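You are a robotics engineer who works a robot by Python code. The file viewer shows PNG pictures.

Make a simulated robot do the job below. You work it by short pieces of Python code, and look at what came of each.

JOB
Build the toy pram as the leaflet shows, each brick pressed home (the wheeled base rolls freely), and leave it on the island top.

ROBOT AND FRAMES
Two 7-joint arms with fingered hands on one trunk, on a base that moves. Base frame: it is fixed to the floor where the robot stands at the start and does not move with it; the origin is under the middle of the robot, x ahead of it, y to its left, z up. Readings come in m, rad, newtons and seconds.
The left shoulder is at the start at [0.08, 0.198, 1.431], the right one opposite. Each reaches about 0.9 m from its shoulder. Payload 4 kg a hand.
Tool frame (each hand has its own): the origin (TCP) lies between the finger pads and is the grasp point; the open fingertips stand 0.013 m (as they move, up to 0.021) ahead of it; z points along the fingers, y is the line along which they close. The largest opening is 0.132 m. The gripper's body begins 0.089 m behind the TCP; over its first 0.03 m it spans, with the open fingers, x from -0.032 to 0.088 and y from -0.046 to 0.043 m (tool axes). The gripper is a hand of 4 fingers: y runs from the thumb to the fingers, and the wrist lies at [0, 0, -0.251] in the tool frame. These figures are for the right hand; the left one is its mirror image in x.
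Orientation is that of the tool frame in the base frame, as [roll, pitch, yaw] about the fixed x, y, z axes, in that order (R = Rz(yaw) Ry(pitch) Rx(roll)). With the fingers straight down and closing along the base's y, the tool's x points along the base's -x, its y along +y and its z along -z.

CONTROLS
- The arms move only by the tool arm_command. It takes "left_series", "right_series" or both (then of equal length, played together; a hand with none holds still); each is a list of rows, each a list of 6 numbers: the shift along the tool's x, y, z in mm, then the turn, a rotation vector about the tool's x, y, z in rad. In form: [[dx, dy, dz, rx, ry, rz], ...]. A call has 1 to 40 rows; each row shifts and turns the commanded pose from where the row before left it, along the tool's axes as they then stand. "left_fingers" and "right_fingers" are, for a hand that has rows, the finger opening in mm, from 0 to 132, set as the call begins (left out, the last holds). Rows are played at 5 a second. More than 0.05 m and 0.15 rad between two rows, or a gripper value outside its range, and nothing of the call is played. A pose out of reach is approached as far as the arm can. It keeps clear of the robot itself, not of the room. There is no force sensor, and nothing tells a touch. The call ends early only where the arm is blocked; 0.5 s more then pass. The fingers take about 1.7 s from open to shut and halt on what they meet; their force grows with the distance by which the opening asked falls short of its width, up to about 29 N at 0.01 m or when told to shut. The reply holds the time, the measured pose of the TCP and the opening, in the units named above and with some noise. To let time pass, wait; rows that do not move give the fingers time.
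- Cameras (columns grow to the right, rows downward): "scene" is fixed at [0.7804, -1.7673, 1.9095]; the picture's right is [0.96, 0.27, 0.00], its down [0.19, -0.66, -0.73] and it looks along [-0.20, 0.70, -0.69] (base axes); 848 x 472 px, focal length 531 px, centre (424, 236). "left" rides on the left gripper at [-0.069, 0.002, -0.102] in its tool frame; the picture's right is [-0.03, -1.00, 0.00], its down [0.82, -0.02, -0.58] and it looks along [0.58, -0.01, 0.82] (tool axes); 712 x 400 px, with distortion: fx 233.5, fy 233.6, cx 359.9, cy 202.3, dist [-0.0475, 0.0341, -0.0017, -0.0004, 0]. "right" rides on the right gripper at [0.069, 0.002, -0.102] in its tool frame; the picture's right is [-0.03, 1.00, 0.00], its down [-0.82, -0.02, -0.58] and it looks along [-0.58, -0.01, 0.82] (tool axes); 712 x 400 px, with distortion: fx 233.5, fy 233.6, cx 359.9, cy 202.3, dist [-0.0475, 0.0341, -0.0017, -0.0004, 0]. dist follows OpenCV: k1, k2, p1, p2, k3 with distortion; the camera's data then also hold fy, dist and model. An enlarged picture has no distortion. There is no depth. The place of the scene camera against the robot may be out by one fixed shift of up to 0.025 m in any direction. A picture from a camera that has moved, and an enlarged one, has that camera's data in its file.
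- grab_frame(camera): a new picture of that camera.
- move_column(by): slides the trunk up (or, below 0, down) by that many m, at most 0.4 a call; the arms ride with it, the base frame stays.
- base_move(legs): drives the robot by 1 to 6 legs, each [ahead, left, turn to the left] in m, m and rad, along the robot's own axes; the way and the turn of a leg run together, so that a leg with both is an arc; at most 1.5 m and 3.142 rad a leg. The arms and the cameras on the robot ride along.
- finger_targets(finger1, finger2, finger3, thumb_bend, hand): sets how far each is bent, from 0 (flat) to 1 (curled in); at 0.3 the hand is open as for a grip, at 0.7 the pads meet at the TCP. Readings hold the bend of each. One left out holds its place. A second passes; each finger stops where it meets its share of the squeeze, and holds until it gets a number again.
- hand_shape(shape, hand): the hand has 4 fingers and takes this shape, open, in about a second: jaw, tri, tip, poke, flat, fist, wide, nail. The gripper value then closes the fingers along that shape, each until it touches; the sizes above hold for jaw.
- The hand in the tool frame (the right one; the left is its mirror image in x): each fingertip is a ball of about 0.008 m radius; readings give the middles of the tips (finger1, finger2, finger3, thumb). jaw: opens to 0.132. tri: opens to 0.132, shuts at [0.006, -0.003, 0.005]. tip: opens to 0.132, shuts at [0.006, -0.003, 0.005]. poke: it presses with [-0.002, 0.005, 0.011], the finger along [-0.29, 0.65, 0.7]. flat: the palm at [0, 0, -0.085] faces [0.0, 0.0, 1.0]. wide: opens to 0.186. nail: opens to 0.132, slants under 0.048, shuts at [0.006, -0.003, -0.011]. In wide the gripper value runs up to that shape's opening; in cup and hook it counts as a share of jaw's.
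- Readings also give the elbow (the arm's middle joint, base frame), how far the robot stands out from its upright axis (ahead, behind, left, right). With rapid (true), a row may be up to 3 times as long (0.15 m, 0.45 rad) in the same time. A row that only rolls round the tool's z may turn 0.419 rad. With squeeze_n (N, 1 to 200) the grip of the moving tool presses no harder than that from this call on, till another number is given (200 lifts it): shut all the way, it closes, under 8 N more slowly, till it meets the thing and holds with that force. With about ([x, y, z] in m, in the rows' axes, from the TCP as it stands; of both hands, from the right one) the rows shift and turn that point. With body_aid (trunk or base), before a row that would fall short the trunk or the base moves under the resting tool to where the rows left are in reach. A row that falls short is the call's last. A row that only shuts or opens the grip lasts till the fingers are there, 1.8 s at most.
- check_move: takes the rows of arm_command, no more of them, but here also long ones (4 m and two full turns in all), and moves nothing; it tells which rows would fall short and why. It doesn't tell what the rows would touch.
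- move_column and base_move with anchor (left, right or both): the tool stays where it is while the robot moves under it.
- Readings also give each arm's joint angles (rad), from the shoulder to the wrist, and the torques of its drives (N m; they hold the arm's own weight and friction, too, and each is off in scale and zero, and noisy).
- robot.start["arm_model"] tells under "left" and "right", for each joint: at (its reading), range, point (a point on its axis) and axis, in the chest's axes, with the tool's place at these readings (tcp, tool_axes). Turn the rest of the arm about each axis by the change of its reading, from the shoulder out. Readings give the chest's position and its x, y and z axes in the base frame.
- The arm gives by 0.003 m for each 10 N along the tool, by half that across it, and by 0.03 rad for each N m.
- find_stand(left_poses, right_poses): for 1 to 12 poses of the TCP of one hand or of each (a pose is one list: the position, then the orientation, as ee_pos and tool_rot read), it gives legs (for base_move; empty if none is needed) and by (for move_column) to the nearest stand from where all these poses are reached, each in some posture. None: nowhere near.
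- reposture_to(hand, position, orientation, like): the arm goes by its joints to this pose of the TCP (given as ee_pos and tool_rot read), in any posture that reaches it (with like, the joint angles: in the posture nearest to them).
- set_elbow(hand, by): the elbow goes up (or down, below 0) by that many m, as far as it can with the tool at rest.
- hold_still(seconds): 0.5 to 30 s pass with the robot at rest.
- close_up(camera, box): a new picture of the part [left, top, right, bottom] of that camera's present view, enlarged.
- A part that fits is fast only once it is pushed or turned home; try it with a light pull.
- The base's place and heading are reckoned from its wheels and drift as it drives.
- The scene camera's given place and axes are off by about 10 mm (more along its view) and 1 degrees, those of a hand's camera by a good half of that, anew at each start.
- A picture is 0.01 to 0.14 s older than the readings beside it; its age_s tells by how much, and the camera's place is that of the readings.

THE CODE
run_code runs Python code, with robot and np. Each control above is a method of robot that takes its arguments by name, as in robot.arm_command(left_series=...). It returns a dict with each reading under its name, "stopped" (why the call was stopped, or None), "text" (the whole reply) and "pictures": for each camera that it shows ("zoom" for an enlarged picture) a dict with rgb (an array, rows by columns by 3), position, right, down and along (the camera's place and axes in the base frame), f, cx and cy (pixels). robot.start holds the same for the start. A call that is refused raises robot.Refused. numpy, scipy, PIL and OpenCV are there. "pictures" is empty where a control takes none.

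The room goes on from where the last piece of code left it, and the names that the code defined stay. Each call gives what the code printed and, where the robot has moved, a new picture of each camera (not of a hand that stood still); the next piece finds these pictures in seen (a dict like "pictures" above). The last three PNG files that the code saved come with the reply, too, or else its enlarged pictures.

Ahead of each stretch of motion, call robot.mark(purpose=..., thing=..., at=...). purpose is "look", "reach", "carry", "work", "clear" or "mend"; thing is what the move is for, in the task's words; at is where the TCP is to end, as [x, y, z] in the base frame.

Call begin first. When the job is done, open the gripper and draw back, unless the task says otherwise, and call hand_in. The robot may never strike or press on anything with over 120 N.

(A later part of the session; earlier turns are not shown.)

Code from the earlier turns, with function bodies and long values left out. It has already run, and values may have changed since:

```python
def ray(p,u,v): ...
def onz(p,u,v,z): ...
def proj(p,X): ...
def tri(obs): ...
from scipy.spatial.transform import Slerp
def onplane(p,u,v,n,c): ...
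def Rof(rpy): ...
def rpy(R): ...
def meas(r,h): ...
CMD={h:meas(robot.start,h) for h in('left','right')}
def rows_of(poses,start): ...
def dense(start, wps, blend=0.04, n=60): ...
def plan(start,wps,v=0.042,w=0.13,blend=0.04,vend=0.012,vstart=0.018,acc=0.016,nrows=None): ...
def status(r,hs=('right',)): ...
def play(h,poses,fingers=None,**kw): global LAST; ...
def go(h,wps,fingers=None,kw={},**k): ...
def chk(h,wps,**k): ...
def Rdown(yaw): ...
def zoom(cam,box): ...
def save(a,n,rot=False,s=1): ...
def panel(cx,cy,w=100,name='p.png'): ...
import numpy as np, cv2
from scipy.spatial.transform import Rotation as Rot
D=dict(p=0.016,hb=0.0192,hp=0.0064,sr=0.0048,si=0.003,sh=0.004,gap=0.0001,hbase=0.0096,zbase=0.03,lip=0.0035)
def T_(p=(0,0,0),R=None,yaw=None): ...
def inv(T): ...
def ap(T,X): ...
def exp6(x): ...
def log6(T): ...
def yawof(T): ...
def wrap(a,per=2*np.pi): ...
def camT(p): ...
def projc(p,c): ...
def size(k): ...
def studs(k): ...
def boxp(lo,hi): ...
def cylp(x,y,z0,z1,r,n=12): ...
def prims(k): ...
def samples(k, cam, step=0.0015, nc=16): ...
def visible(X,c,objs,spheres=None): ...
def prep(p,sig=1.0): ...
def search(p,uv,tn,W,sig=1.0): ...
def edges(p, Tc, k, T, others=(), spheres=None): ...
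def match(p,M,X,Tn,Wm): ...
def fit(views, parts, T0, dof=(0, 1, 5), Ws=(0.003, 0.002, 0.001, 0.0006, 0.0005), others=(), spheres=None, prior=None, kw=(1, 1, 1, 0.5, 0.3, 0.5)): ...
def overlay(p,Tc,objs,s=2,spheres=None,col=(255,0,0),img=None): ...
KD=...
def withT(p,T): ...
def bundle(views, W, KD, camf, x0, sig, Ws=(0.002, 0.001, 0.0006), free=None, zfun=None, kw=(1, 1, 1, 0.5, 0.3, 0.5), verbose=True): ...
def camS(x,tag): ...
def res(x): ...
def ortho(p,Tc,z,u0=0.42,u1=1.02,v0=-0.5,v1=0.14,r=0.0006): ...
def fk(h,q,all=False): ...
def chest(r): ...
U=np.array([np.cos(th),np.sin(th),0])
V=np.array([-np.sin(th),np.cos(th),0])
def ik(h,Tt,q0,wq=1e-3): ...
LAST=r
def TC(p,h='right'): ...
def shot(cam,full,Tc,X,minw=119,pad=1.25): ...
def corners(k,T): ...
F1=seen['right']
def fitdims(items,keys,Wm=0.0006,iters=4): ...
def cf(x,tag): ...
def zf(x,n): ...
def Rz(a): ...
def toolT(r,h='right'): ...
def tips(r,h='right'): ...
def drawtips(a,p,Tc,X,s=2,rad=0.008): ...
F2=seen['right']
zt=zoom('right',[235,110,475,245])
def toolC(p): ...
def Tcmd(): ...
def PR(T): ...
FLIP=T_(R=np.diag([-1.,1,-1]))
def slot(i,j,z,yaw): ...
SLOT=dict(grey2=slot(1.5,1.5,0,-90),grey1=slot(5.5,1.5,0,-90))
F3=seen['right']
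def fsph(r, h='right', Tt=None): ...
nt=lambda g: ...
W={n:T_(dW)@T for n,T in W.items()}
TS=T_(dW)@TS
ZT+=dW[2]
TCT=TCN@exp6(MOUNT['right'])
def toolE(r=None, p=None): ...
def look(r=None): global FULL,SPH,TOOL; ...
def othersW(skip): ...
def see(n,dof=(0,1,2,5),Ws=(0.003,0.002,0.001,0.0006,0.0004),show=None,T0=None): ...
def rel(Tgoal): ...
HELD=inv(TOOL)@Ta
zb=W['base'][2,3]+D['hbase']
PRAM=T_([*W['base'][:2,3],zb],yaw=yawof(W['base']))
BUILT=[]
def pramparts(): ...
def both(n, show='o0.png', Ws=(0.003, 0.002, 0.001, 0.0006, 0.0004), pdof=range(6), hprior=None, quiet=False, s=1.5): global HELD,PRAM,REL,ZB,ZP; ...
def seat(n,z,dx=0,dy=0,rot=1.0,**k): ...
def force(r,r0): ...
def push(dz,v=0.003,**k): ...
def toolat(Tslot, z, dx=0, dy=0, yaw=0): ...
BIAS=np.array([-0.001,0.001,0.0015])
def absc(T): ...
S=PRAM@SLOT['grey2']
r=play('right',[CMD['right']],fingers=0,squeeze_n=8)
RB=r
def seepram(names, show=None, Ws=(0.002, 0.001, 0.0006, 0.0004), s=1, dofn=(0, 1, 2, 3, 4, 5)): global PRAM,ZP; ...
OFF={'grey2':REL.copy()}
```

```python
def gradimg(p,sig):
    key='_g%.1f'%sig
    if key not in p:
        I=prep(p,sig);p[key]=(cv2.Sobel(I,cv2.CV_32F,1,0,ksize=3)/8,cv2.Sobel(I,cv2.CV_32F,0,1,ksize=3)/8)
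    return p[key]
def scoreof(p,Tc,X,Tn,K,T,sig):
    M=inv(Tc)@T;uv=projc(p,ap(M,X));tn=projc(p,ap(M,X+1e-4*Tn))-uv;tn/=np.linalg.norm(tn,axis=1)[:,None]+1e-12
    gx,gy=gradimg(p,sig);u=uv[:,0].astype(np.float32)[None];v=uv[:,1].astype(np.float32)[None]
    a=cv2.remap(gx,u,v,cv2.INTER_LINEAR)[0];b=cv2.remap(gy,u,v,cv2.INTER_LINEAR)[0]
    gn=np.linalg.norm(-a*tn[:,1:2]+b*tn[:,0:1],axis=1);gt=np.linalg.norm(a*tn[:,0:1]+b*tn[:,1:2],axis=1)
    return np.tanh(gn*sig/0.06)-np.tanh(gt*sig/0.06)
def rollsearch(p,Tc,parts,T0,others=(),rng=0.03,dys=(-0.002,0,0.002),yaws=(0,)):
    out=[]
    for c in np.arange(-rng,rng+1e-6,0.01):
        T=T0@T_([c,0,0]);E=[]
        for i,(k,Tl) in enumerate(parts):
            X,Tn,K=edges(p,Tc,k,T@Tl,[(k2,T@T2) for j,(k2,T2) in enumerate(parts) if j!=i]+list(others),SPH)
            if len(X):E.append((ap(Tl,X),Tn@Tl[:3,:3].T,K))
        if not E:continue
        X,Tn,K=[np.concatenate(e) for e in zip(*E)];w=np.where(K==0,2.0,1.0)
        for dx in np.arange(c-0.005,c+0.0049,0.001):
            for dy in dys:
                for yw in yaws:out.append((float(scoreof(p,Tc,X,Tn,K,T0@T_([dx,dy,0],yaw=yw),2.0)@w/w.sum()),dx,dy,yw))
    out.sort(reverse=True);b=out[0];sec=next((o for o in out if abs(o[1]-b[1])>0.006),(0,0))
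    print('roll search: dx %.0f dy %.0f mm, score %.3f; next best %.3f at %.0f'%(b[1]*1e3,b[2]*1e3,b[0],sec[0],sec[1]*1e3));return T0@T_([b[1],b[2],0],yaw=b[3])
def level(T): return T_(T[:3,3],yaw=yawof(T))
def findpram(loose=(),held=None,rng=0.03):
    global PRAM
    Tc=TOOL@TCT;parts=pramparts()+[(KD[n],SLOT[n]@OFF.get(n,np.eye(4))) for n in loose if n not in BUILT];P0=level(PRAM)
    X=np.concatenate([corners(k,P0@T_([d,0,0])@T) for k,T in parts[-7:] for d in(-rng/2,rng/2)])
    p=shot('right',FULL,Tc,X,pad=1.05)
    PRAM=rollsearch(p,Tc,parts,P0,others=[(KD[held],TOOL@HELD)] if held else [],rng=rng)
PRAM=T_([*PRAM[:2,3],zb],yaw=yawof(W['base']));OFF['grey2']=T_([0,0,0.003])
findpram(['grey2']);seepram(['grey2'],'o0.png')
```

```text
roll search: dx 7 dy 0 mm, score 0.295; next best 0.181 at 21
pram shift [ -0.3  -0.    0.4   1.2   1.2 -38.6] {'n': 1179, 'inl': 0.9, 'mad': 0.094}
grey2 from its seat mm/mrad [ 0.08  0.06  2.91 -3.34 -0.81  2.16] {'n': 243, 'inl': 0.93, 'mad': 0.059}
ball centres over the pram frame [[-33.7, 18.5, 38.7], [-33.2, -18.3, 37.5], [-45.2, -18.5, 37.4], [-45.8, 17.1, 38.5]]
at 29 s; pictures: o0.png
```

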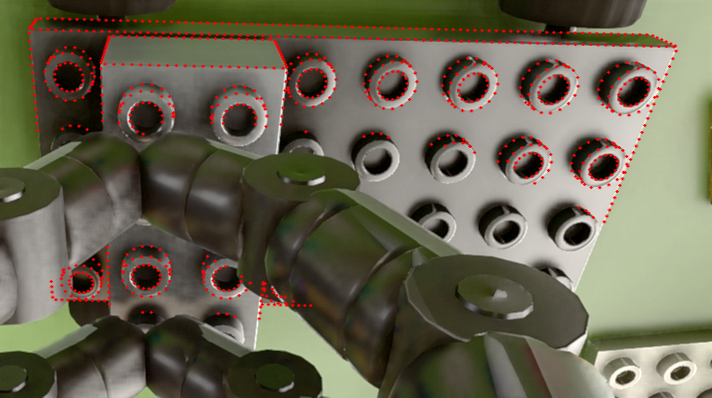

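```python
S=level(PRAM)@SLOT['grey2']
G=toolat(S,0.0355);c0=rel(G);c1=rel(T_([0,0,-0.016])@G)
r=go('right',[c0,c1],v=0.006,vend=0.003,vstart=0.005,blend=0.002);print('force',force(r,RB))
look();seepram(['grey2'],'o0.png')
```

```text
right t 30.3 pos [ 0.5364 -0.4918  0.9554] err mm [ 1.1  0.5 14.9] rot err [-0.0081 -0.0096  0.0028] open 0.0 stop None
force 23.7
pram shift [-0.3 -0.5 -1.   1.2  0.2 -2.2] {'n': 1161, 'inl': 0.52, 'mad': 0.143}
grey2 from its seat mm/mrad [ -0.36   1.14   2.78  61.64  -1.21 -12.78] {'n': 254, 'inl': 0.53, 'mad': 0.129}
ball centres over the pram frame [[-23.9, 17.5, 32.8], [-25.0, -19.4, 32.2], [-35.3, -19.0, 33.2], [-35.2, 18.1, 32.4]]
at 30 s; pictures: scene, right, o0.png
```

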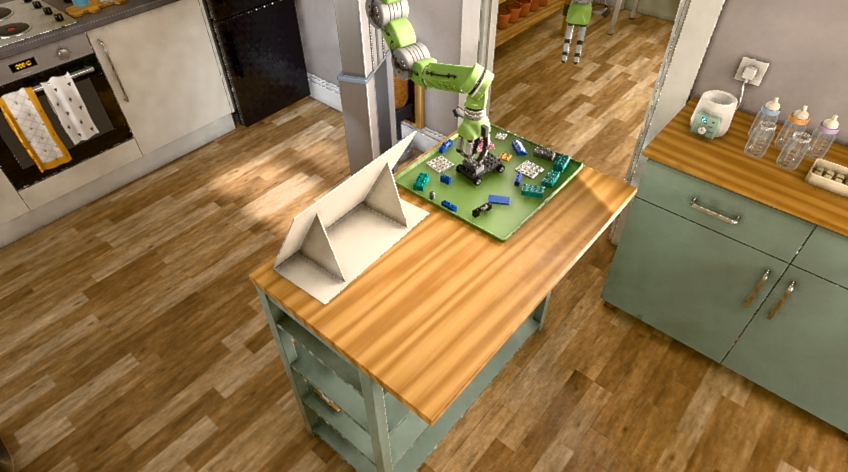

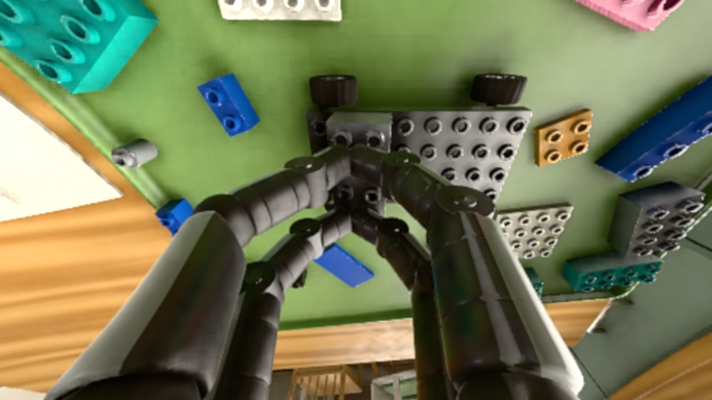

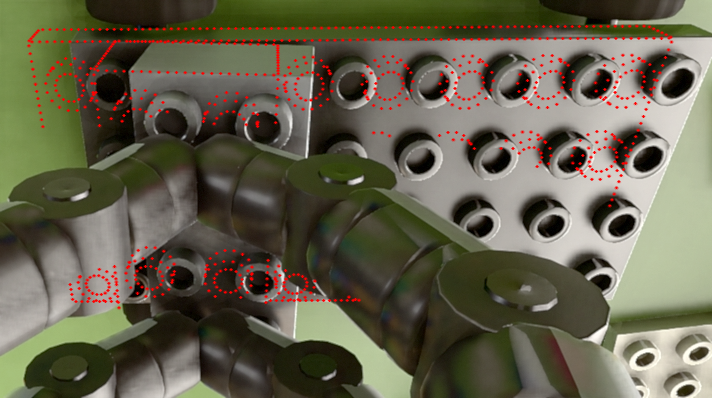

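```python
OFF['grey2']=T_([0,0,0.002]);findpram(['grey2']);seepram(['grey2'],'o0.png',s=1.5);print(LAST['right_fingertips'])
zq=shot('scene',seen['scene'],TS,corners('base',PRAM),minw=142);a=zq['rgb'];c=projc(zq,ap(inv(TS),PRAM[:3,3][None]))[0].astype(int)
save(a[max(0,c[1]-150):c[1]+110,max(0,c[0]-200):c[0]+200],'o1.png',s=3)
```

```text
roll search: dx 9 dy 0 mm, score 0.302; next best 0.213 at -7
pram shift [-0.4  0.5  1.4  1.4  1.   2.5] {'n': 1248, 'inl': 0.87, 'mad': 0.095}
grey2 from its seat mm/mrad [ 7.000e-02  9.000e-02  1.840e+00  1.186e+02 -9.600e-01 -1.210e+00] {'n': 243, 'inl': 0.88, 'mad': 0.075}
ball centres over the pram frame [[-32.4, 17.1, 31.4], [-33.6, -19.8, 30.8], [-43.9, -19.4, 31.8], [-43.7, 17.7, 31.0]]
[[0.0185, 0.0066, 0.0051], [-0.0184, 0.0053, 0.0062], [-0.018, -0.005, 0.0052], [0.0191, -0.0047, 0.0055]]
at 30 s; pictures: o0.png, o1.png
```

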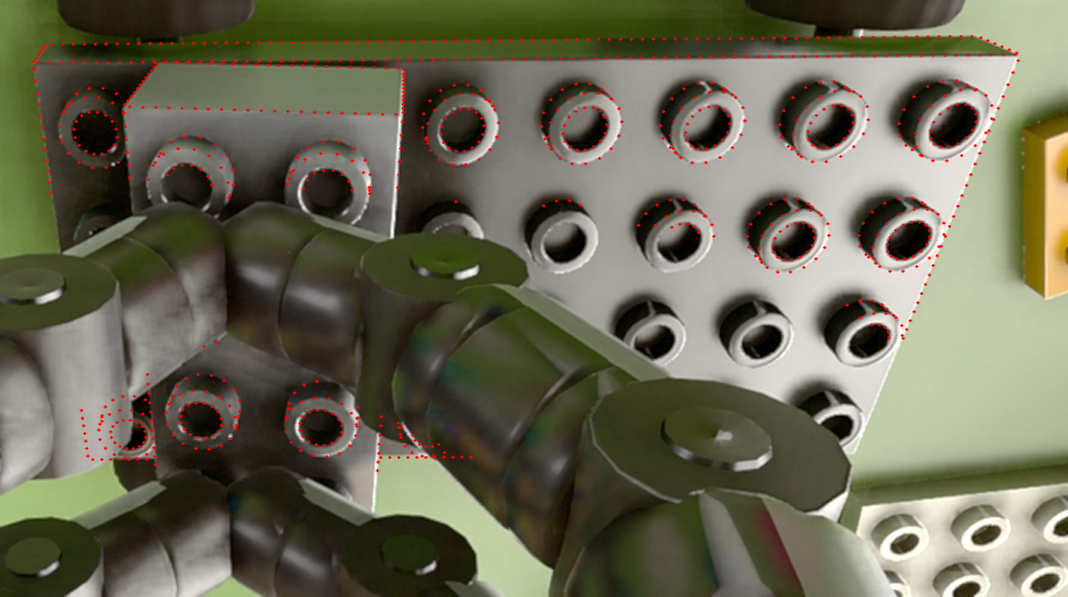

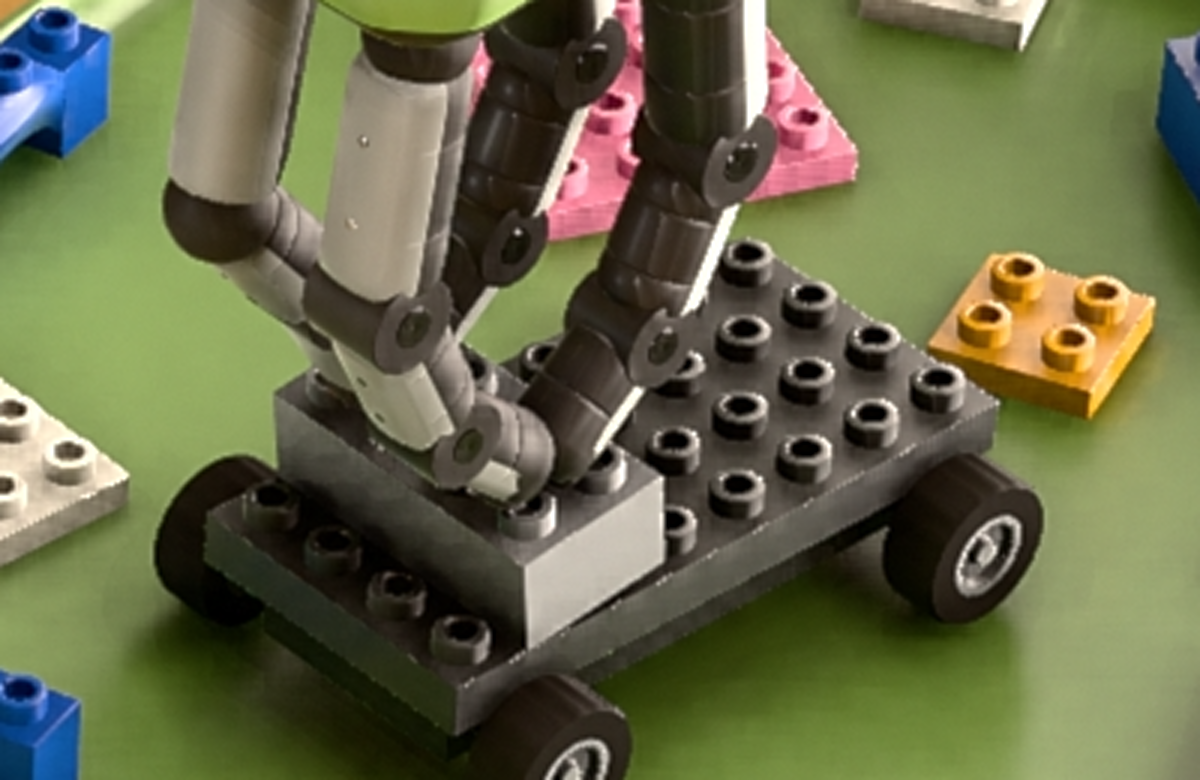

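```python
Pl=level(PRAM);S=Pl@SLOT['grey2']
cur=inv(Pl)@TOOL;print(cur[:3,3])
p_=CMD['right'][0].copy();R_=CMD['right'][1]
up=p_+[0,0,0.0149-0.002+0.009];dxv=Pl[:3,0]*0.0115
r=go('right',[(up,R_),(up+dxv,R_),(p_+dxv-[0,0,0.002],R_)],v=0.009,vend=0.003,vstart=0.005,acc=0.003,blend=0.003);print('force',force(r,RB))
look();OFF['grey2']=T_([0,0,0.0005]);findpram(['grey2']);seepram(['grey2'],'o0.png',s=1)
```

```text
[-0.03892117 -0.00138598  0.03677448]
right t 32.3 pos [ 0.5416 -0.4821  0.9511] err mm [-0.2  0.8 12.6] rot err [-0.0171 -0.0191  0.0037] open 0.0 stop None
force 23.1
roll search: dx -6 dy 2 mm, score 0.331; next best 0.199 at 9
pram shift [ 0.2 -1.  -1.5  1.4  0.6  0.4] {'n': 1081, 'inl': 0.89, 'mad': 0.089}
grey2 from its seat mm/mrad [-1.000e-02  1.200e-01  7.800e-01 -2.661e+01  2.100e+00  4.110e+00] {'n': 236, 'inl': 0.87, 'mad': 0.077}
ball centres over the pram frame [[-15.2, 16.5, 29.0], [-18.5, -20.2, 31.6], [-29.8, -19.5, 29.0], [-26.5, 15.5, 28.6]]
at 32 s; pictures: scene, right, o0.png
```

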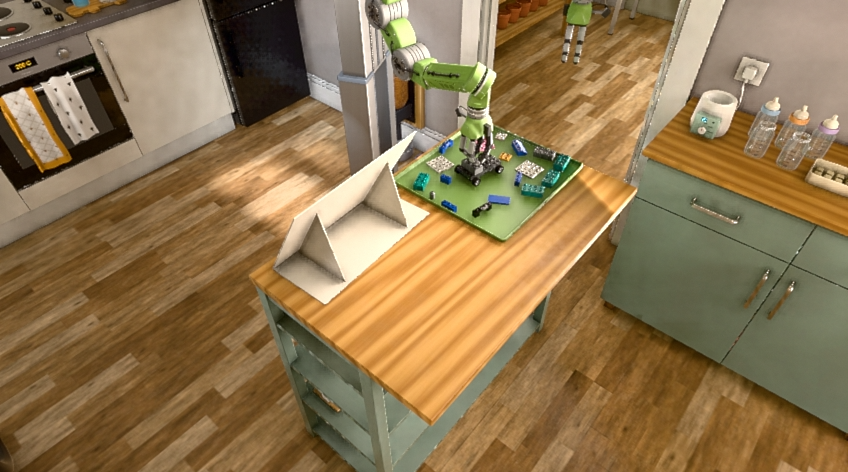

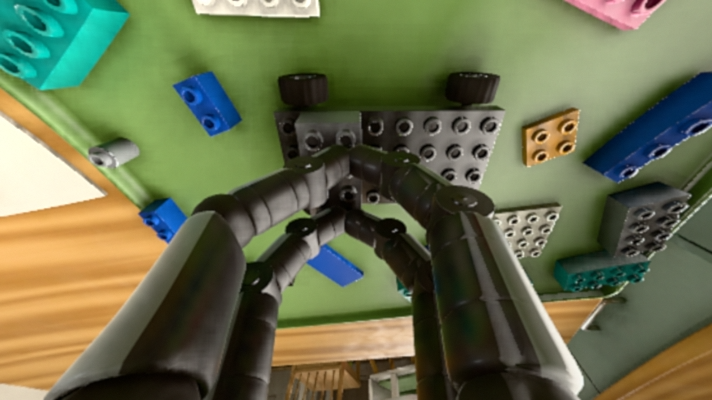

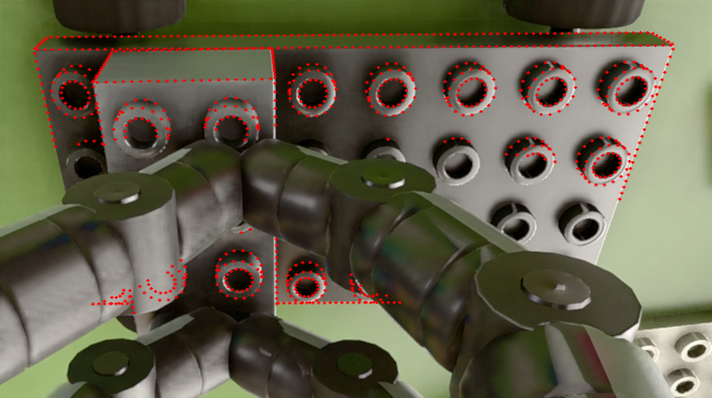

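```python
Pl=level(PRAM);S=Pl@SLOT['grey2'];R_=CMD['right'][1]
G=toolat(S,0.039);pu=CMD['right'][0].copy();pu[2]=G[2,3]-BIAS[2]
c0=(G[:3,3]-BIAS,R_)
r=go('right',[(pu,R_),c0],v=0.009,vend=0.004,vstart=0.005,acc=0.003,blend=0.003);RB=r
look();findpram(['grey2']);seepram(['grey2'])
S=level(PRAM)@SLOT['grey2'];G=toolat(S,0.036);c0=rel(G);c1=rel(T_([0,0,-0.024])@G)
r=go('right',[c0,c1],v=0.006,vend=0.003,vstart=0.004,blend=0.001);print('force',force(r,RB))
look();findpram(['grey2']);seepram(['grey2'],'o0.png')
```

```text
right t 33.7 pos [ 0.5345 -0.4914  0.9613] err mm [-1.3 -0.7  1.6] rot err [ 0.0008 -0.0024  0.0048] open 0.0 stop None
roll search: dx 1 dy -2 mm, score 0.340; next best 0.221 at -15
pram shift [-0.8  0.9  1.3  1.7  0.5  0.8] {'n': 1188, 'inl': 0.87, 'mad': 0.093}
grey2 from its seat mm/mrad [ 1.100e-01  2.000e-02  6.000e-01 -3.274e+01 -1.860e+00  2.280e+00] {'n': 248, 'inl': 0.94, 'mad': 0.054}
ball centres over the pram frame [[-26.9, 18.5, 38.2], [-29.4, -17.8, 37.5], [-40.1, -17.9, 37.2], [-38.2, 17.4, 37.7]]
right t 35.1 pos [ 0.5382 -0.4877  0.9529] err mm [ 1.8  1.7 19.5] rot err [-0.0041 -0.0088 -0.0027] open 0.0 stop None
force 31.6
roll search: dx 7 dy 2 mm, score 0.310; next best 0.164 at -9
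pram shift [ 0.4 -1.1 -0.6  1.3  0.6  0.3] {'n': 1198, 'inl': 0.86, 'mad': 0.09}
grey2 from its seat mm/mrad [ 0.15  0.08 -0.18  0.86 -2.25  2.18] {'n': 218, 'inl': 0.91, 'mad': 0.08}
ball centres over the pram frame [[-29.0, 16.7, 29.2], [-29.7, -19.5, 29.4], [-41.9, -19.0, 31.4], [-39.4, 18.4, 30.1]]
at 35 s; pictures: scene, right, o0.png
```

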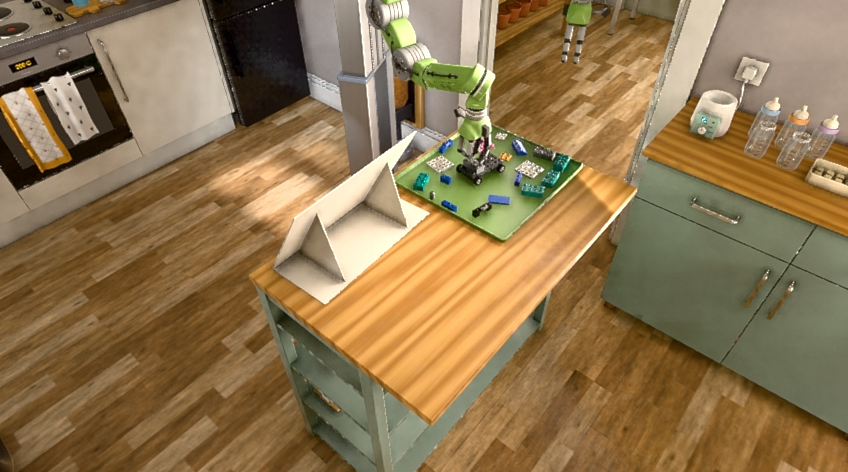

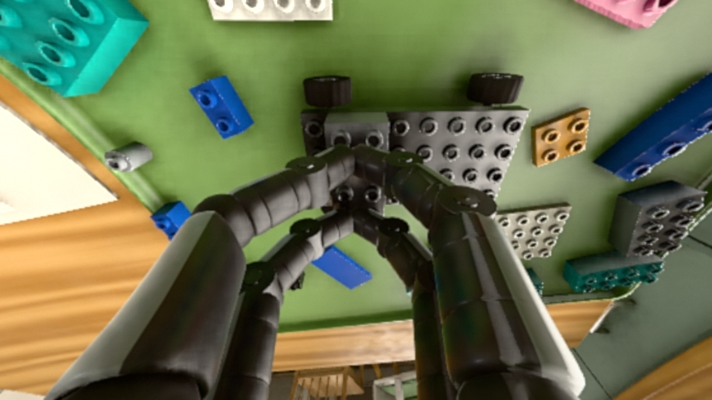

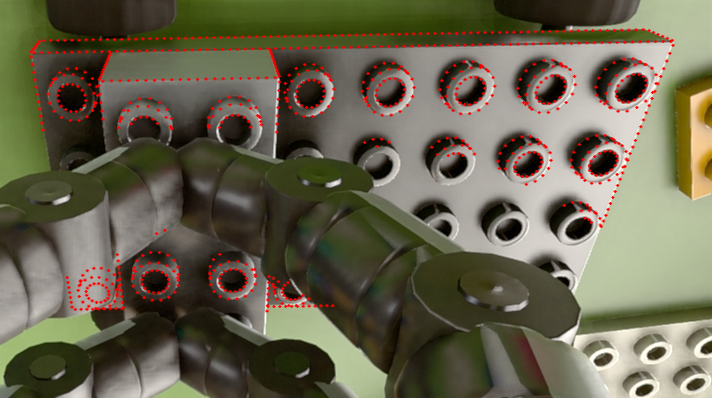

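```python
BUILT.append('grey2');del W['grey2'];W['base']=level(PRAM)@T_([0,0,-D['hbase']])
FL=robot.grab_frame(camera='left')['pictures']['left'];TLc=TC(FL,'left')
zl2=shot('left',FL,TLc,np.r_[corners('b24',W['grey1']),corners('b24',W['teal1'])],pad=1.3)
grp=['grey1','teal1','teal2','w44b','slope']
Tg,info=fit([(zl2,TLc)],[(KD[n],W[n]) for n in grp[:4]],np.eye(4),dof=(0,1,2),Ws=(0.008,0.005,0.003,0.002,0.001));print(Tg[:3,3],info)
TL2=inv(Tg)@TLc
def rimlines(a,p,Tc,vs,s):
    for (v,z,col) in vs:
        X=np.array([u*U+v*V+[0,0,ZT+z] for u in np.arange(0.7,0.93,0.004)])
        for uu,vv in (projc(p,ap(inv(Tc),X))+.5)*s-.5:cv2.circle(a,(int(uu),int(vv)),1,col,-1)
    return a
for n in('grey1','teal1','slope','b13b','round2','teal4','barch','w22','round1'):
    c=corners(KD[n],W[n]);print(n,'u',(c@U).min().round(4),(c@U).max().round(4),'v',(c@V).min().round(4),(c@V).max().round(4))
vs=[(0.025,0,(255,255,0)),(0.035,0.015,(0,255,255))]
save(rimlines(overlay(zl2,TL2,[(KD[n],W[n]) for n in grp]),zl2,TL2,vs,2),'o0.png')
zq=shot('scene',seen['scene'],TS,corners('b24',W['grey1']),minw=142)
save(rimlines(overlay(zq,TS,[(KD[n],W[n]) for n in grp],s=1.7),zq,TS,vs,1.7),'o1.png')
```

```text
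[ 2.58122990e-03 -5.71852956e-05  7.50320018e-04] {'n': 2622, 'inl': 0.3, 'mad': 0.327}
grey1 u 0.7706 0.8399 v -0.0186 0.0268
teal1 u 0.8504 0.8927 v -0.0356 0.0327
slope u 0.69 0.7599 v -0.0503 0.0137
b13b u 0.7059 0.754 v -0.4042 -0.3875
round2 u 0.6487 0.6708 v -0.3986 -0.3765
teal4 u 0.5668 0.6204 v -0.3945 -0.3235
barch u 0.5231 0.5448 v -0.198 -0.1331
w22 u 0.6169 0.6572 v -0.0175 0.0228
round1 u 0.5646 0.5854 v -0.0108 0.01
at 35 s; pictures: o0.png, o1.png
```

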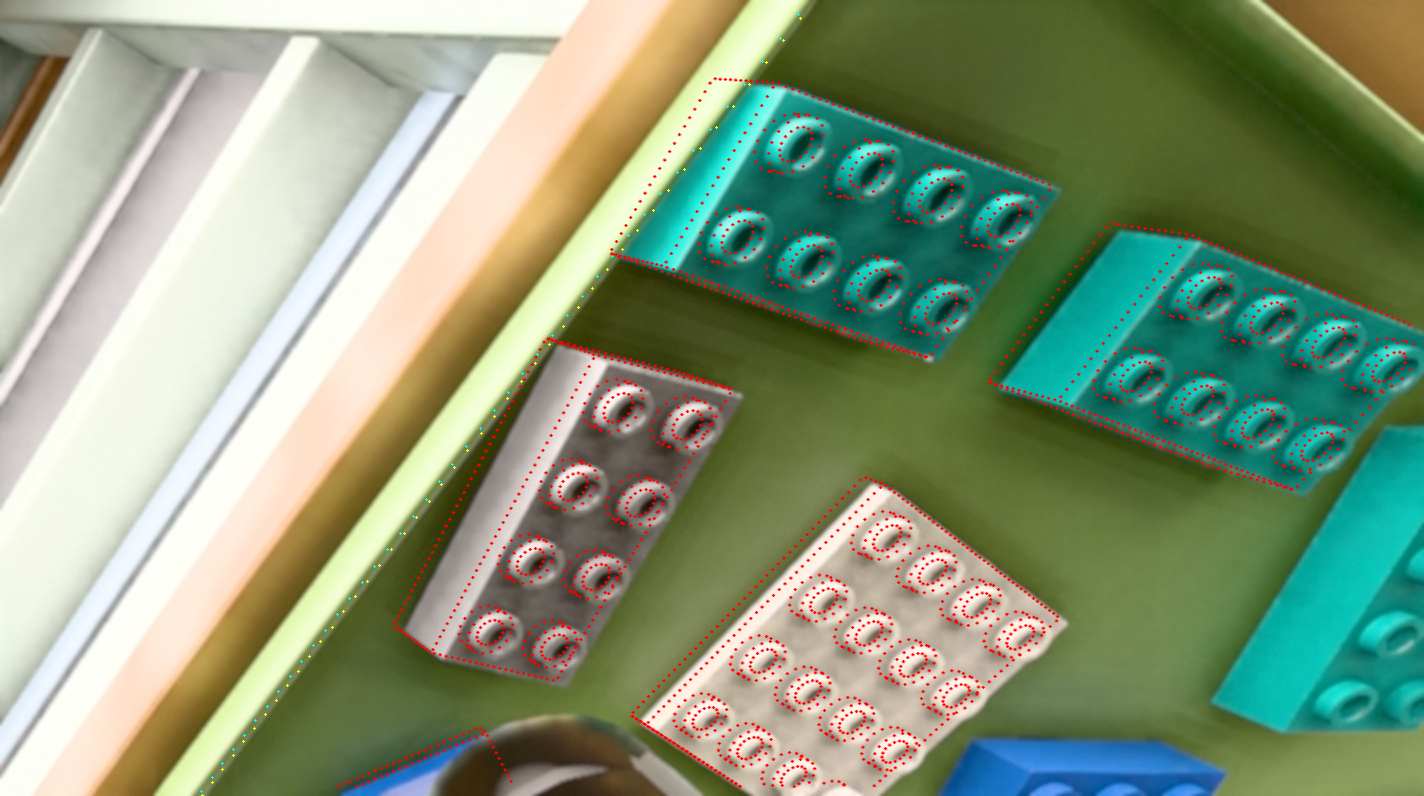

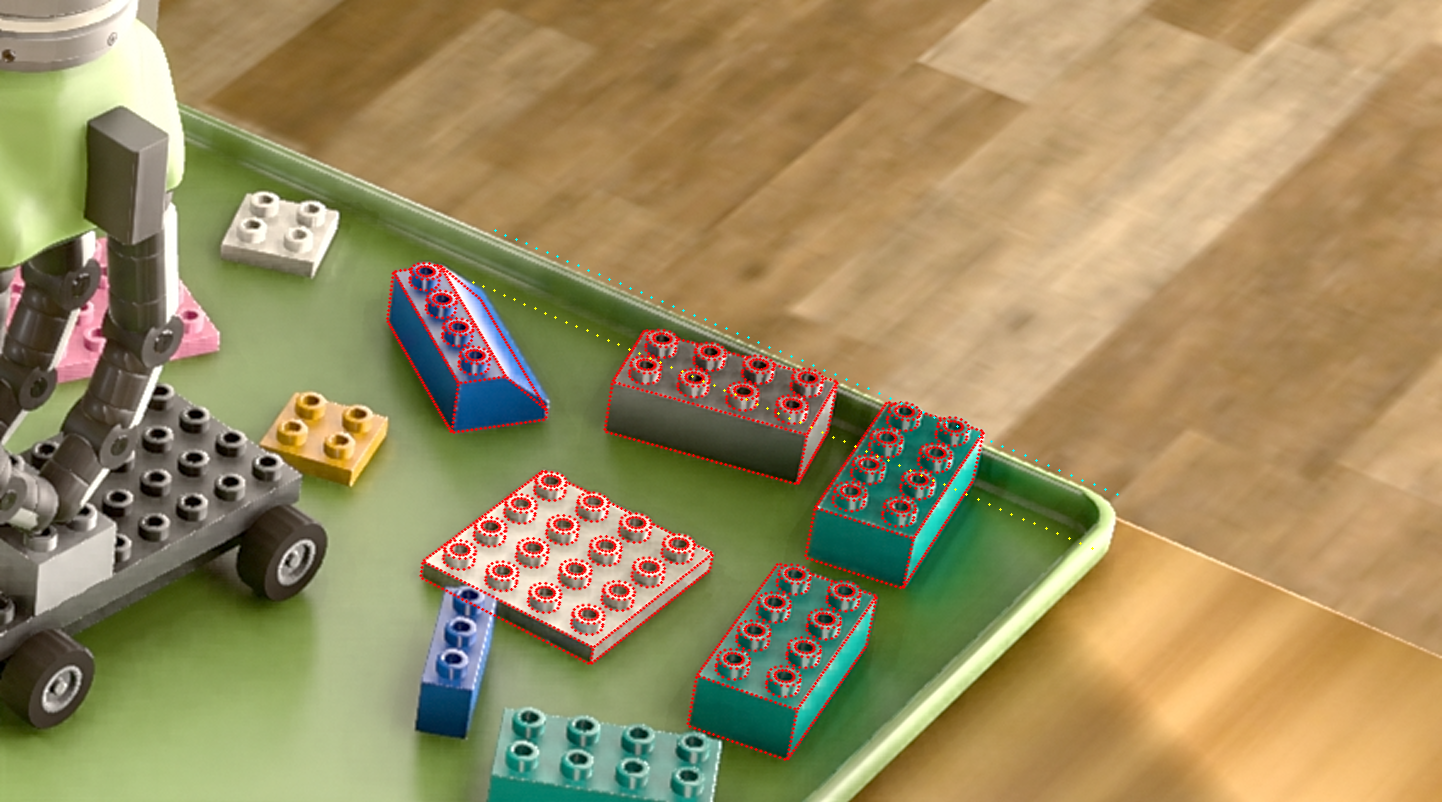

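```python
BIAS=np.array([-0.0007,0.0007,0.0018]);RBIAS=Rot.from_rotvec([0,-0.003,0.003]).as_matrix()
def absc(T): return (T[:3,3]-BIAS,RBIAS.T@T[:3,:3])
def Tnow(): return T_(CMD['right'][0]+BIAS,RBIAS@CMD['right'][1])
def travel(G,zsafe,fingers=None,zup=None,fdelay=False,**k):
    # up, over and down to G in one flowing move
    A=Tnow();a=A[:3,3];g=G[:3,3];za=max(zsafe,a[2]+0.004) if zup is None else zup;zg=max(zsafe,g[2]+0.012)
    sl=Slerp([0,1],Rot.from_matrix([A[:3,:3],G[:3,:3]]))
    wps=[absc(T_([a[0],a[1],za+0.008],sl(0.03).as_matrix())),absc(T_([g[0],g[1],zg+0.008],sl(0.97).as_matrix())),absc(G)]
    kk=dict(blend=[0.024,0.024],vend=0.008,vstart=0.012);kk.update(k)
    return go('right',wps,fingers=fingers,**kk)
def grasp_pose(n,h,yaw=0,dx=0,dy=0,T=None): # ball centres h over the part's bottom
    return (W[n] if T is None else T)@T_([dx,dy,h+0.005],yaw=yaw)@FLIP
G=grasp_pose('grey1',0.014)
robot.mark(purpose='reach',thing='second grey 2x4 brick',at=(G[:3,3]-0.011*V).tolist())
r=travel(T_([0,0,0.033])@grasp_pose('grey1',0.014,dy=-0.0026),0.972,fingers=40)
look();T,p=see('grey1');print(inv(TOOL)@T)
Tc=TOOL@TCT;p=zoom('right',[230,60,530,228])
save(rimlines(overlay(p,Tc,[('b24',T)],spheres=SPH),p,Tc,[(0.034,0,(255,255,0)),(0.034,0.01,(0,255,255))],2),'o0.png')
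```

```text
right t 37.8 pos [ 0.7389 -0.323   0.9387] err mm [0.2 1.5 2.7] rot err [-0.0026 -0.0025 -0.0026] open 0.0397 stop None
grey1 shift [-0.1  1.5 -0.1] 0.05 {'n': 530, 'inl': 0.94, 'mad': 0.079}
[[-9.99980333e-01  6.20895212e-03 -8.84089764e-04  1.17762659e-03]
 [ 6.21117914e-03  9.99977487e-01 -2.53894164e-03  3.66603405e-03]
 [ 8.68305694e-04 -2.54438295e-03 -9.99996386e-01  5.27228382e-02]
 [ 0.00000000e+00  0.00000000e+00  0.00000000e+00  1.00000000e+00]]
at 38 s; pictures: scene, right, left, o0.png
```

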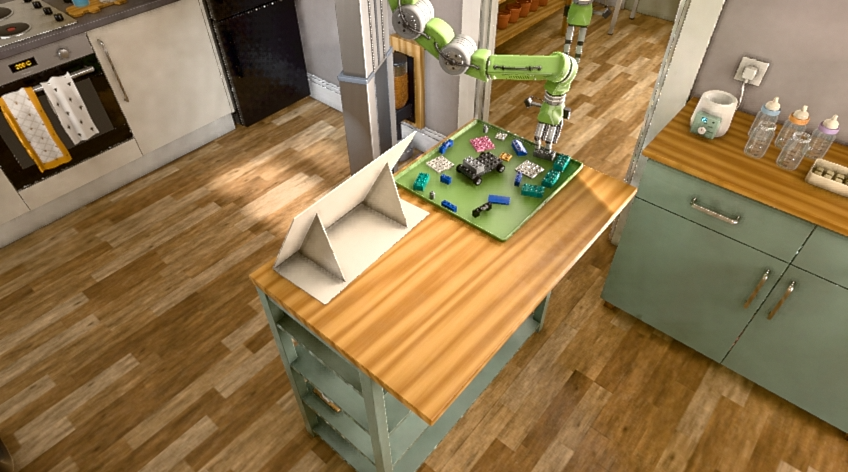

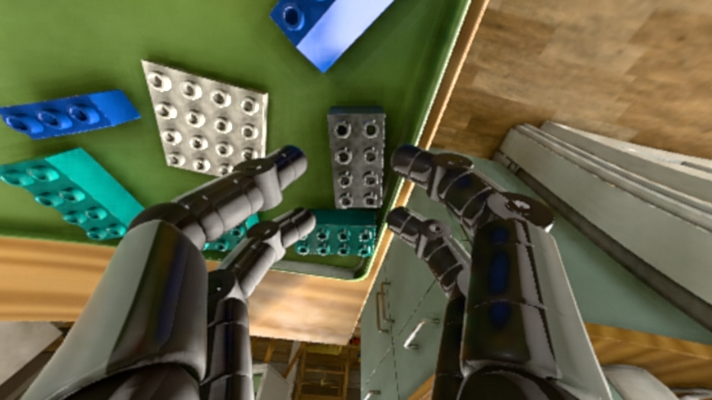

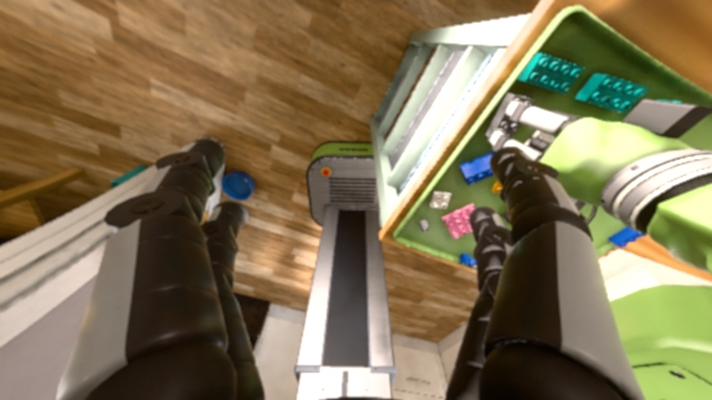

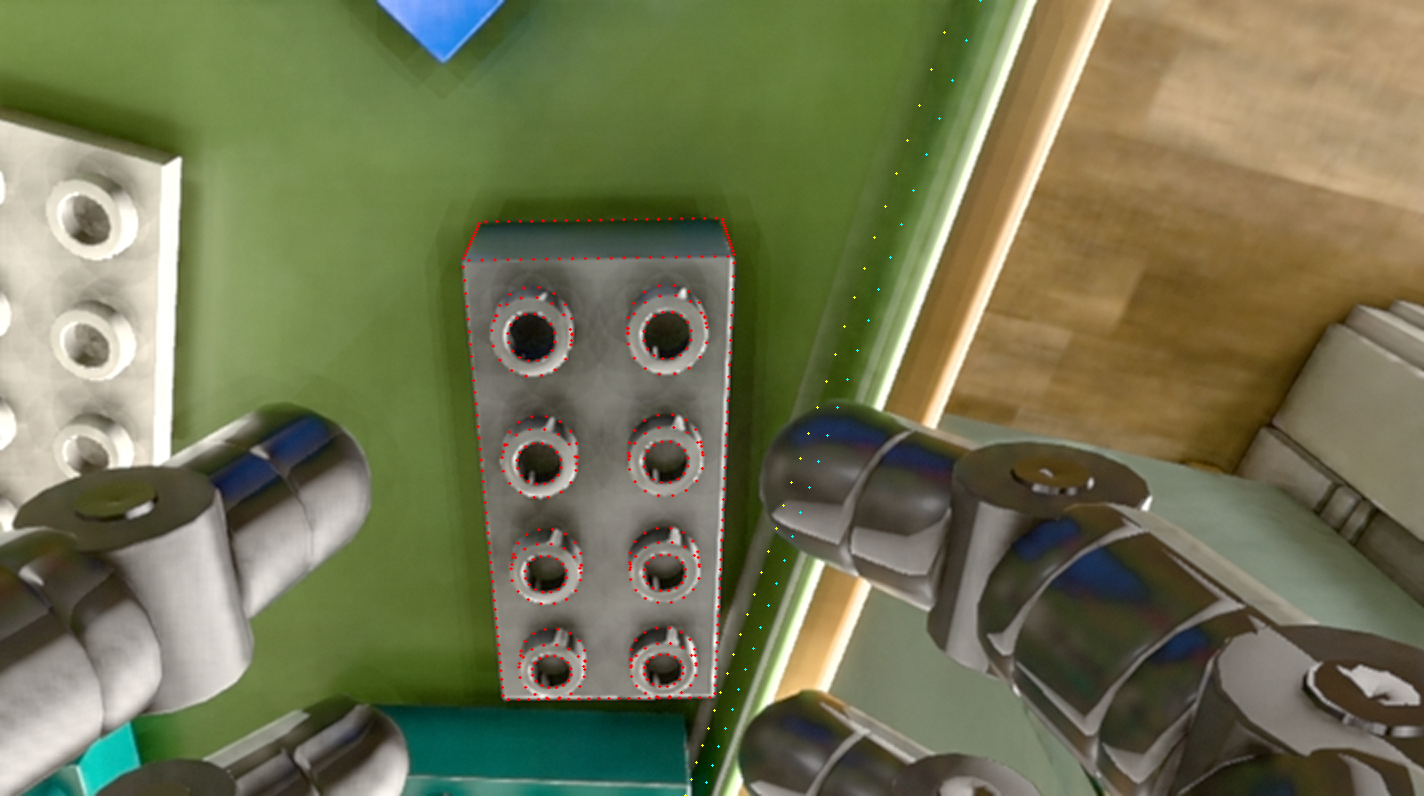

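```python
W['grey1']=T
r=go('right',[rel(grasp_pose('grey1',0.0215,dy=-0.0022,dx=-0.002)),rel(grasp_pose('grey1',0.0135,dy=-0.0135,dx=-0.002))],v=0.014,vend=0.005,blend=0.003);RB=r
r=play('right',[CMD['right']],fingers=0,squeeze_n=4);print('force',force(r,RB),r['right_fingertips'])
def seeheld(n,T0,show='o0.png',Ws=(0.004,0.003,0.002,0.001,0.0006,0.0004),prior=None,s=1):
    global HELD
    Tc=TOOL@TCT;p=shot('right',FULL,Tc,corners(KD[n],T0),pad=1.5)
    T,info=fit([(p,Tc)],[(KD[n],np.eye(4))],T0,dof=(0,1,2,5) if KD[n]!='round' else (0,1,2),Ws=Ws[:3],spheres=SPH)
    T,info=fit([(p,Tc)],[(KD[n],np.eye(4))],T,dof=range(6) if KD[n]!='round' else range(5),Ws=Ws[2:],spheres=SPH,prior=prior)
    HELD=inv(TOOL)@T;print('held in tool mm/mrad',(np.r_[HELD[:3,3],Rot.from_matrix(HELD[:3,:3]@FLIP[:3,:3]).as_rotvec()]*1000).round(1),info)
    if show:save(overlay(p,Tc,[(KD[n],T)],spheres=SPH,s=s),show)
look();T0=TOOL@T_([-0.002,0,0.02])@FLIP;T0[2,3]=T[2,3];seeheld('grey1',T0)
```

```text
right t 38.9 pos [ 0.7314 -0.3333  0.9033] err mm [-2.3  0.3  1.6] rot err [-0.0019 -0.0025  0.0002] open 0.0397 stop None
right t 40.0 pos [ 0.7324 -0.3337  0.9087] err mm [-1.3 -0.1  7. ] rot err [-0.0013 -0.0047 -0.0008] open 0.018 stop None
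force 8.7 [[0.0168, 0.0202, 0.0059], [-0.0184, 0.0189, 0.0056], [-0.0176, -0.0206, 0.0063], [0.0194, -0.0192, 0.006]]
held in tool mm/mrad [-2.4 -0.4 22.9  2.4 -0.1 53.4] {'n': 497, 'inl': 0.94, 'mad': 0.077}
at 40 s; pictures: scene, right, o0.png
```

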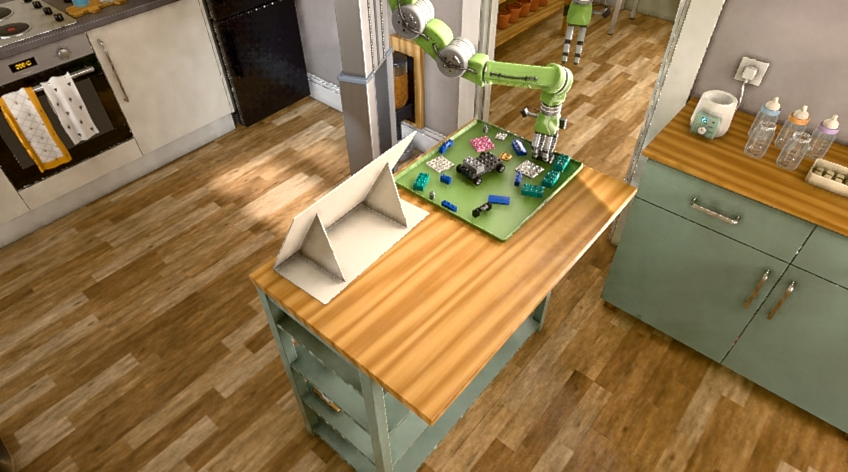

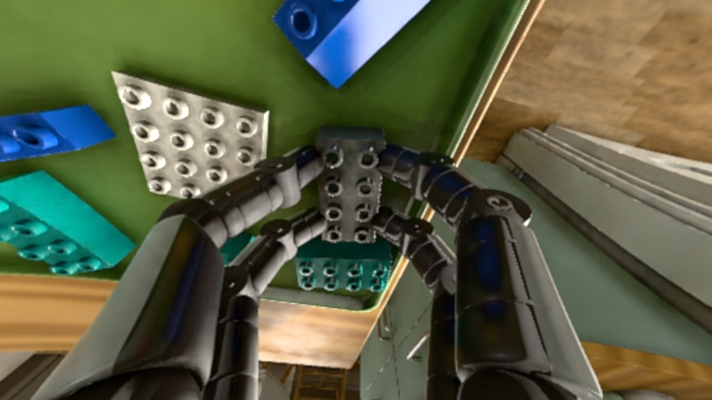

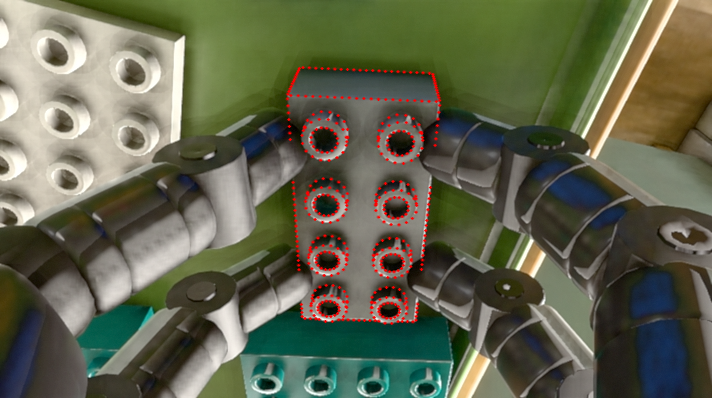

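```python
def carry(n,zhover=0.012,zsafe=0.985,dx=0,dy=0,**k):
    Tt=level(PRAM)@SLOT[n];G=Tt@T_([dx,dy,zhover])@inv(HELD)
    robot.mark(purpose='carry',thing=NAME[n],at=(Tt@inv(HELD))[:3,3].tolist())
    r=travel(G,zsafe,vstart=0.008,**k);global RB;RB=r;print('tips',np.array(r['right_fingertips'])[:,1:].ravel()*1000);return r
NAME=dict(grey1='second grey 2x4 brick',w44a='white 4x4 plate',w44b='white 4x4 plate',teal1='teal 2x4 brick',teal2='teal 2x4 brick',teal3='teal 2x4 brick',teal4='teal 2x4 brick',pink='pink 4x4 plate',w22='white 2x2 plate',b12='blue 1x2 brick',b13a='blue 1x3 brick',b13b='blue 1x3 brick',barch='blue arch',slope='blue slope',tile='blue tile',orange='orange 2x2 plate',round1='round grey post',round2='round grey post',karch='black arch (handle)')
r=carry('grey1');del W['grey1']
look();seeheld('grey1',TOOL@HELD,show=None);findpram(held='grey1',rng=0.02);both('grey1',s=1)
```

```text
right t 42.3 pos [ 0.5737 -0.4312  0.9529] err mm [-0.8 -1.   1.9] rot err [ 0.0026 -0.0011 -0.0007] open 0.0195 stop None
tips [ 19.    5.   16.8   5.1 -20.3   5.3 -18.3   6. ]
held in tool mm/mrad [-2.4 -0.6 21.7 -3.6 -8.2 57.6] {'n': 489, 'inl': 0.94, 'mad': 0.058}
roll search: dx -1 dy 0 mm, score 0.424; next best 0.260 at 15
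pram shift [-0.3 -0.1 -0.1  1.3 -1.8  2.5] {'n': 1312, 'inl': 0.84, 'mad': 0.078}
held in tool mm/mrad [-2.4 -0.6 21.7 -2.9 -8.4 58.2] {'n': 490, 'inl': 0.96, 'mad': 0.05}
brick from its seat mm/mrad [  0.58   0.03  13.67   4.72  -7.65 -10.91]
at 42 s; pictures: scene, right, o0.png
```

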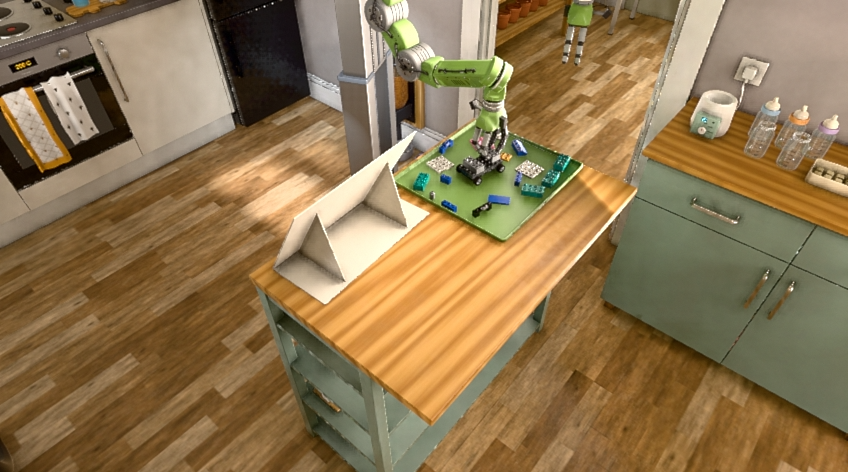

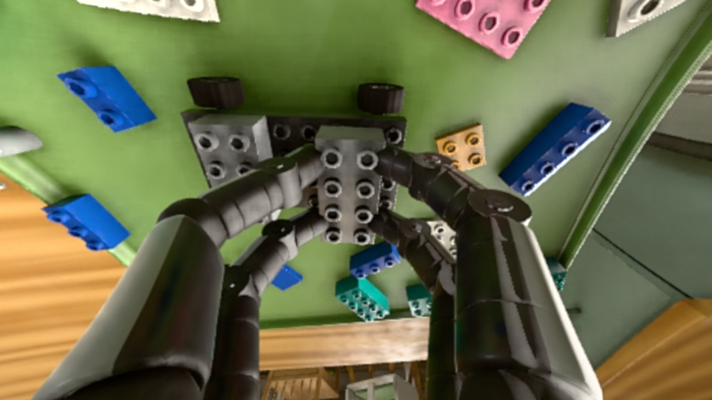

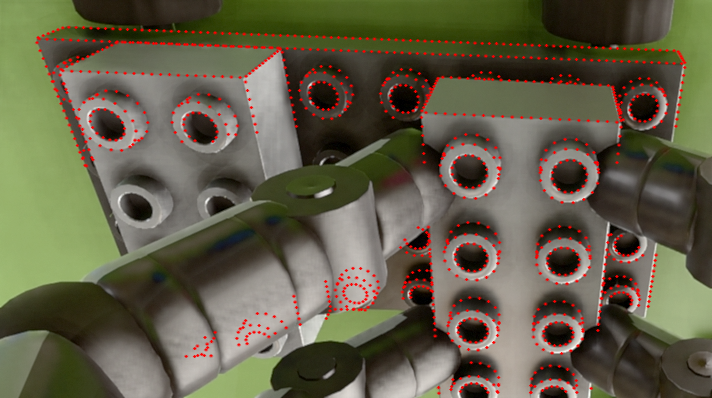

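```python
def setdown(n,zend=-0.001,zmid=0.0058,dx=0,dy=0,**k):
    Tt=PRAM@SLOT[n]
    kk=dict(v=0.004,vend=0.003,vstart=0.004,blend=0.001);kk.update(k)
    r=go('right',[rel(Tt@T_([dx,dy,zmid])@inv(HELD)),rel(Tt@T_([dx,dy,zend])@inv(HELD))],**kk);print('force',force(r,RB));return r
r=setdown('grey1');look();both('grey1',s=1)
for nm,p,uv in [('open49.6 distal pin',zt,(1350/2,300/2)),('thumb',zt,(57/2,332/2))]:
    o,d=ray(withT(p,TCT),*uv);print(nm,(o+d*(0.0275-o[0])/d[0]).round(4))
for nm,p,uv in [('49.6 mid pin',F2,(530,210)),('49.6 distal',F2,(463,161)),('18.4 mid',F3,(495,202)),('18.4 distal',F3,(427,159)),('132 mid',F1,(558,218)),('132 distal',F1,(529,167))]:
    o,d=ray(withT(p,TCT),*uv);print(nm,(o+d*(0.0275-o[0])/d[0]).round(4))
```

```text
right t 43.5 pos [ 0.5735 -0.429   0.9427] err mm [-0.7  0.9  6.4] rot err [-0.0009 -0.0071  0.0014] open 0.0198 stop None
force 7.7
pram shift [ 0.9 -0.9 -0.1  0.3 -1.6 -0.6] {'n': 1033, 'inl': 0.86, 'mad': 0.085}
held in tool mm/mrad [-2.3 -0.6 20.8 -1.  -7.3 58.5] {'n': 486, 'inl': 0.97, 'mad': 0.05}
brick from its seat mm/mrad [-1.08 -0.28  3.89 -4.44 -4.88  1.94]
open49.6 distal pin [ 0.0275  0.0458 -0.0155]
thumb [ 0.0275 -0.0386 -0.0187]
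49.6 mid pin [ 0.0275  0.0526 -0.0475]
49.6 distal [ 0.0275  0.0455 -0.0157]
18.4 mid [ 0.0275  0.0448 -0.0435]
18.4 distal [ 0.0275  0.0319 -0.0137]
132 mid [ 0.0275  0.0579 -0.0511]
132 distal [ 0.0275  0.0681 -0.0212]
at 43 s; pictures: scene, right, o0.png
```

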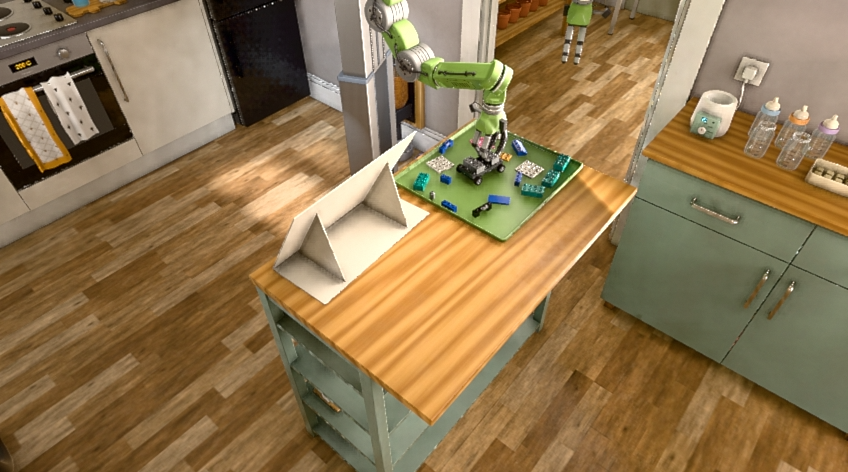

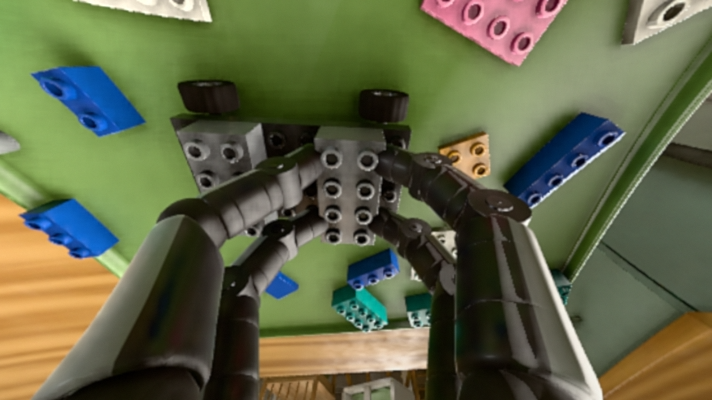

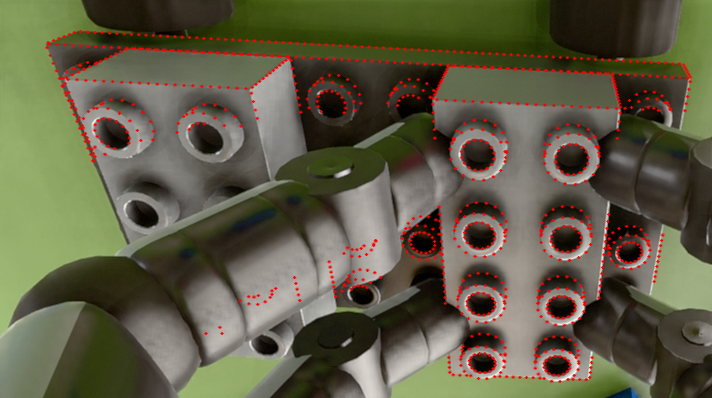

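```python
S=PRAM@SLOT['grey1'];p_,R_=CMD['right']
sh=S[:3,0]*0.00105+S[:3,1]*0.00025
r=go('right',[(p_+[0,0,0.0058],R_),(p_+[0,0,0.0058]+sh,R_)],v=0.004,vend=0.002,vstart=0.004,blend=0.0005);print('force',force(r,RB))
look();both('grey1',s=1,Ws=(0.002,0.0015,0.001,0.0006,0.0004))
```

```text
right t 44.3 pos [ 0.573  -0.4302  0.9452] err mm [-2.2  0.1  3.1] rot err [0.0016 0.0008 0.0004] open 0.0198 stop None
force 0.1
pram shift [-0.6  0.7  0.9  0.9 -0.7 -0.5] {'n': 1079, 'inl': 0.88, 'mad': 0.081}
held in tool mm/mrad [ -2.5  -0.6  21.5  -0.4 -12.8  59.4] {'n': 490, 'inl': 0.95, 'mad': 0.045}
brick from its seat mm/mrad [ 0.22 -0.92  4.45 -6.3  -5.85  1.15]
at 44 s; pictures: scene, o0.png
```

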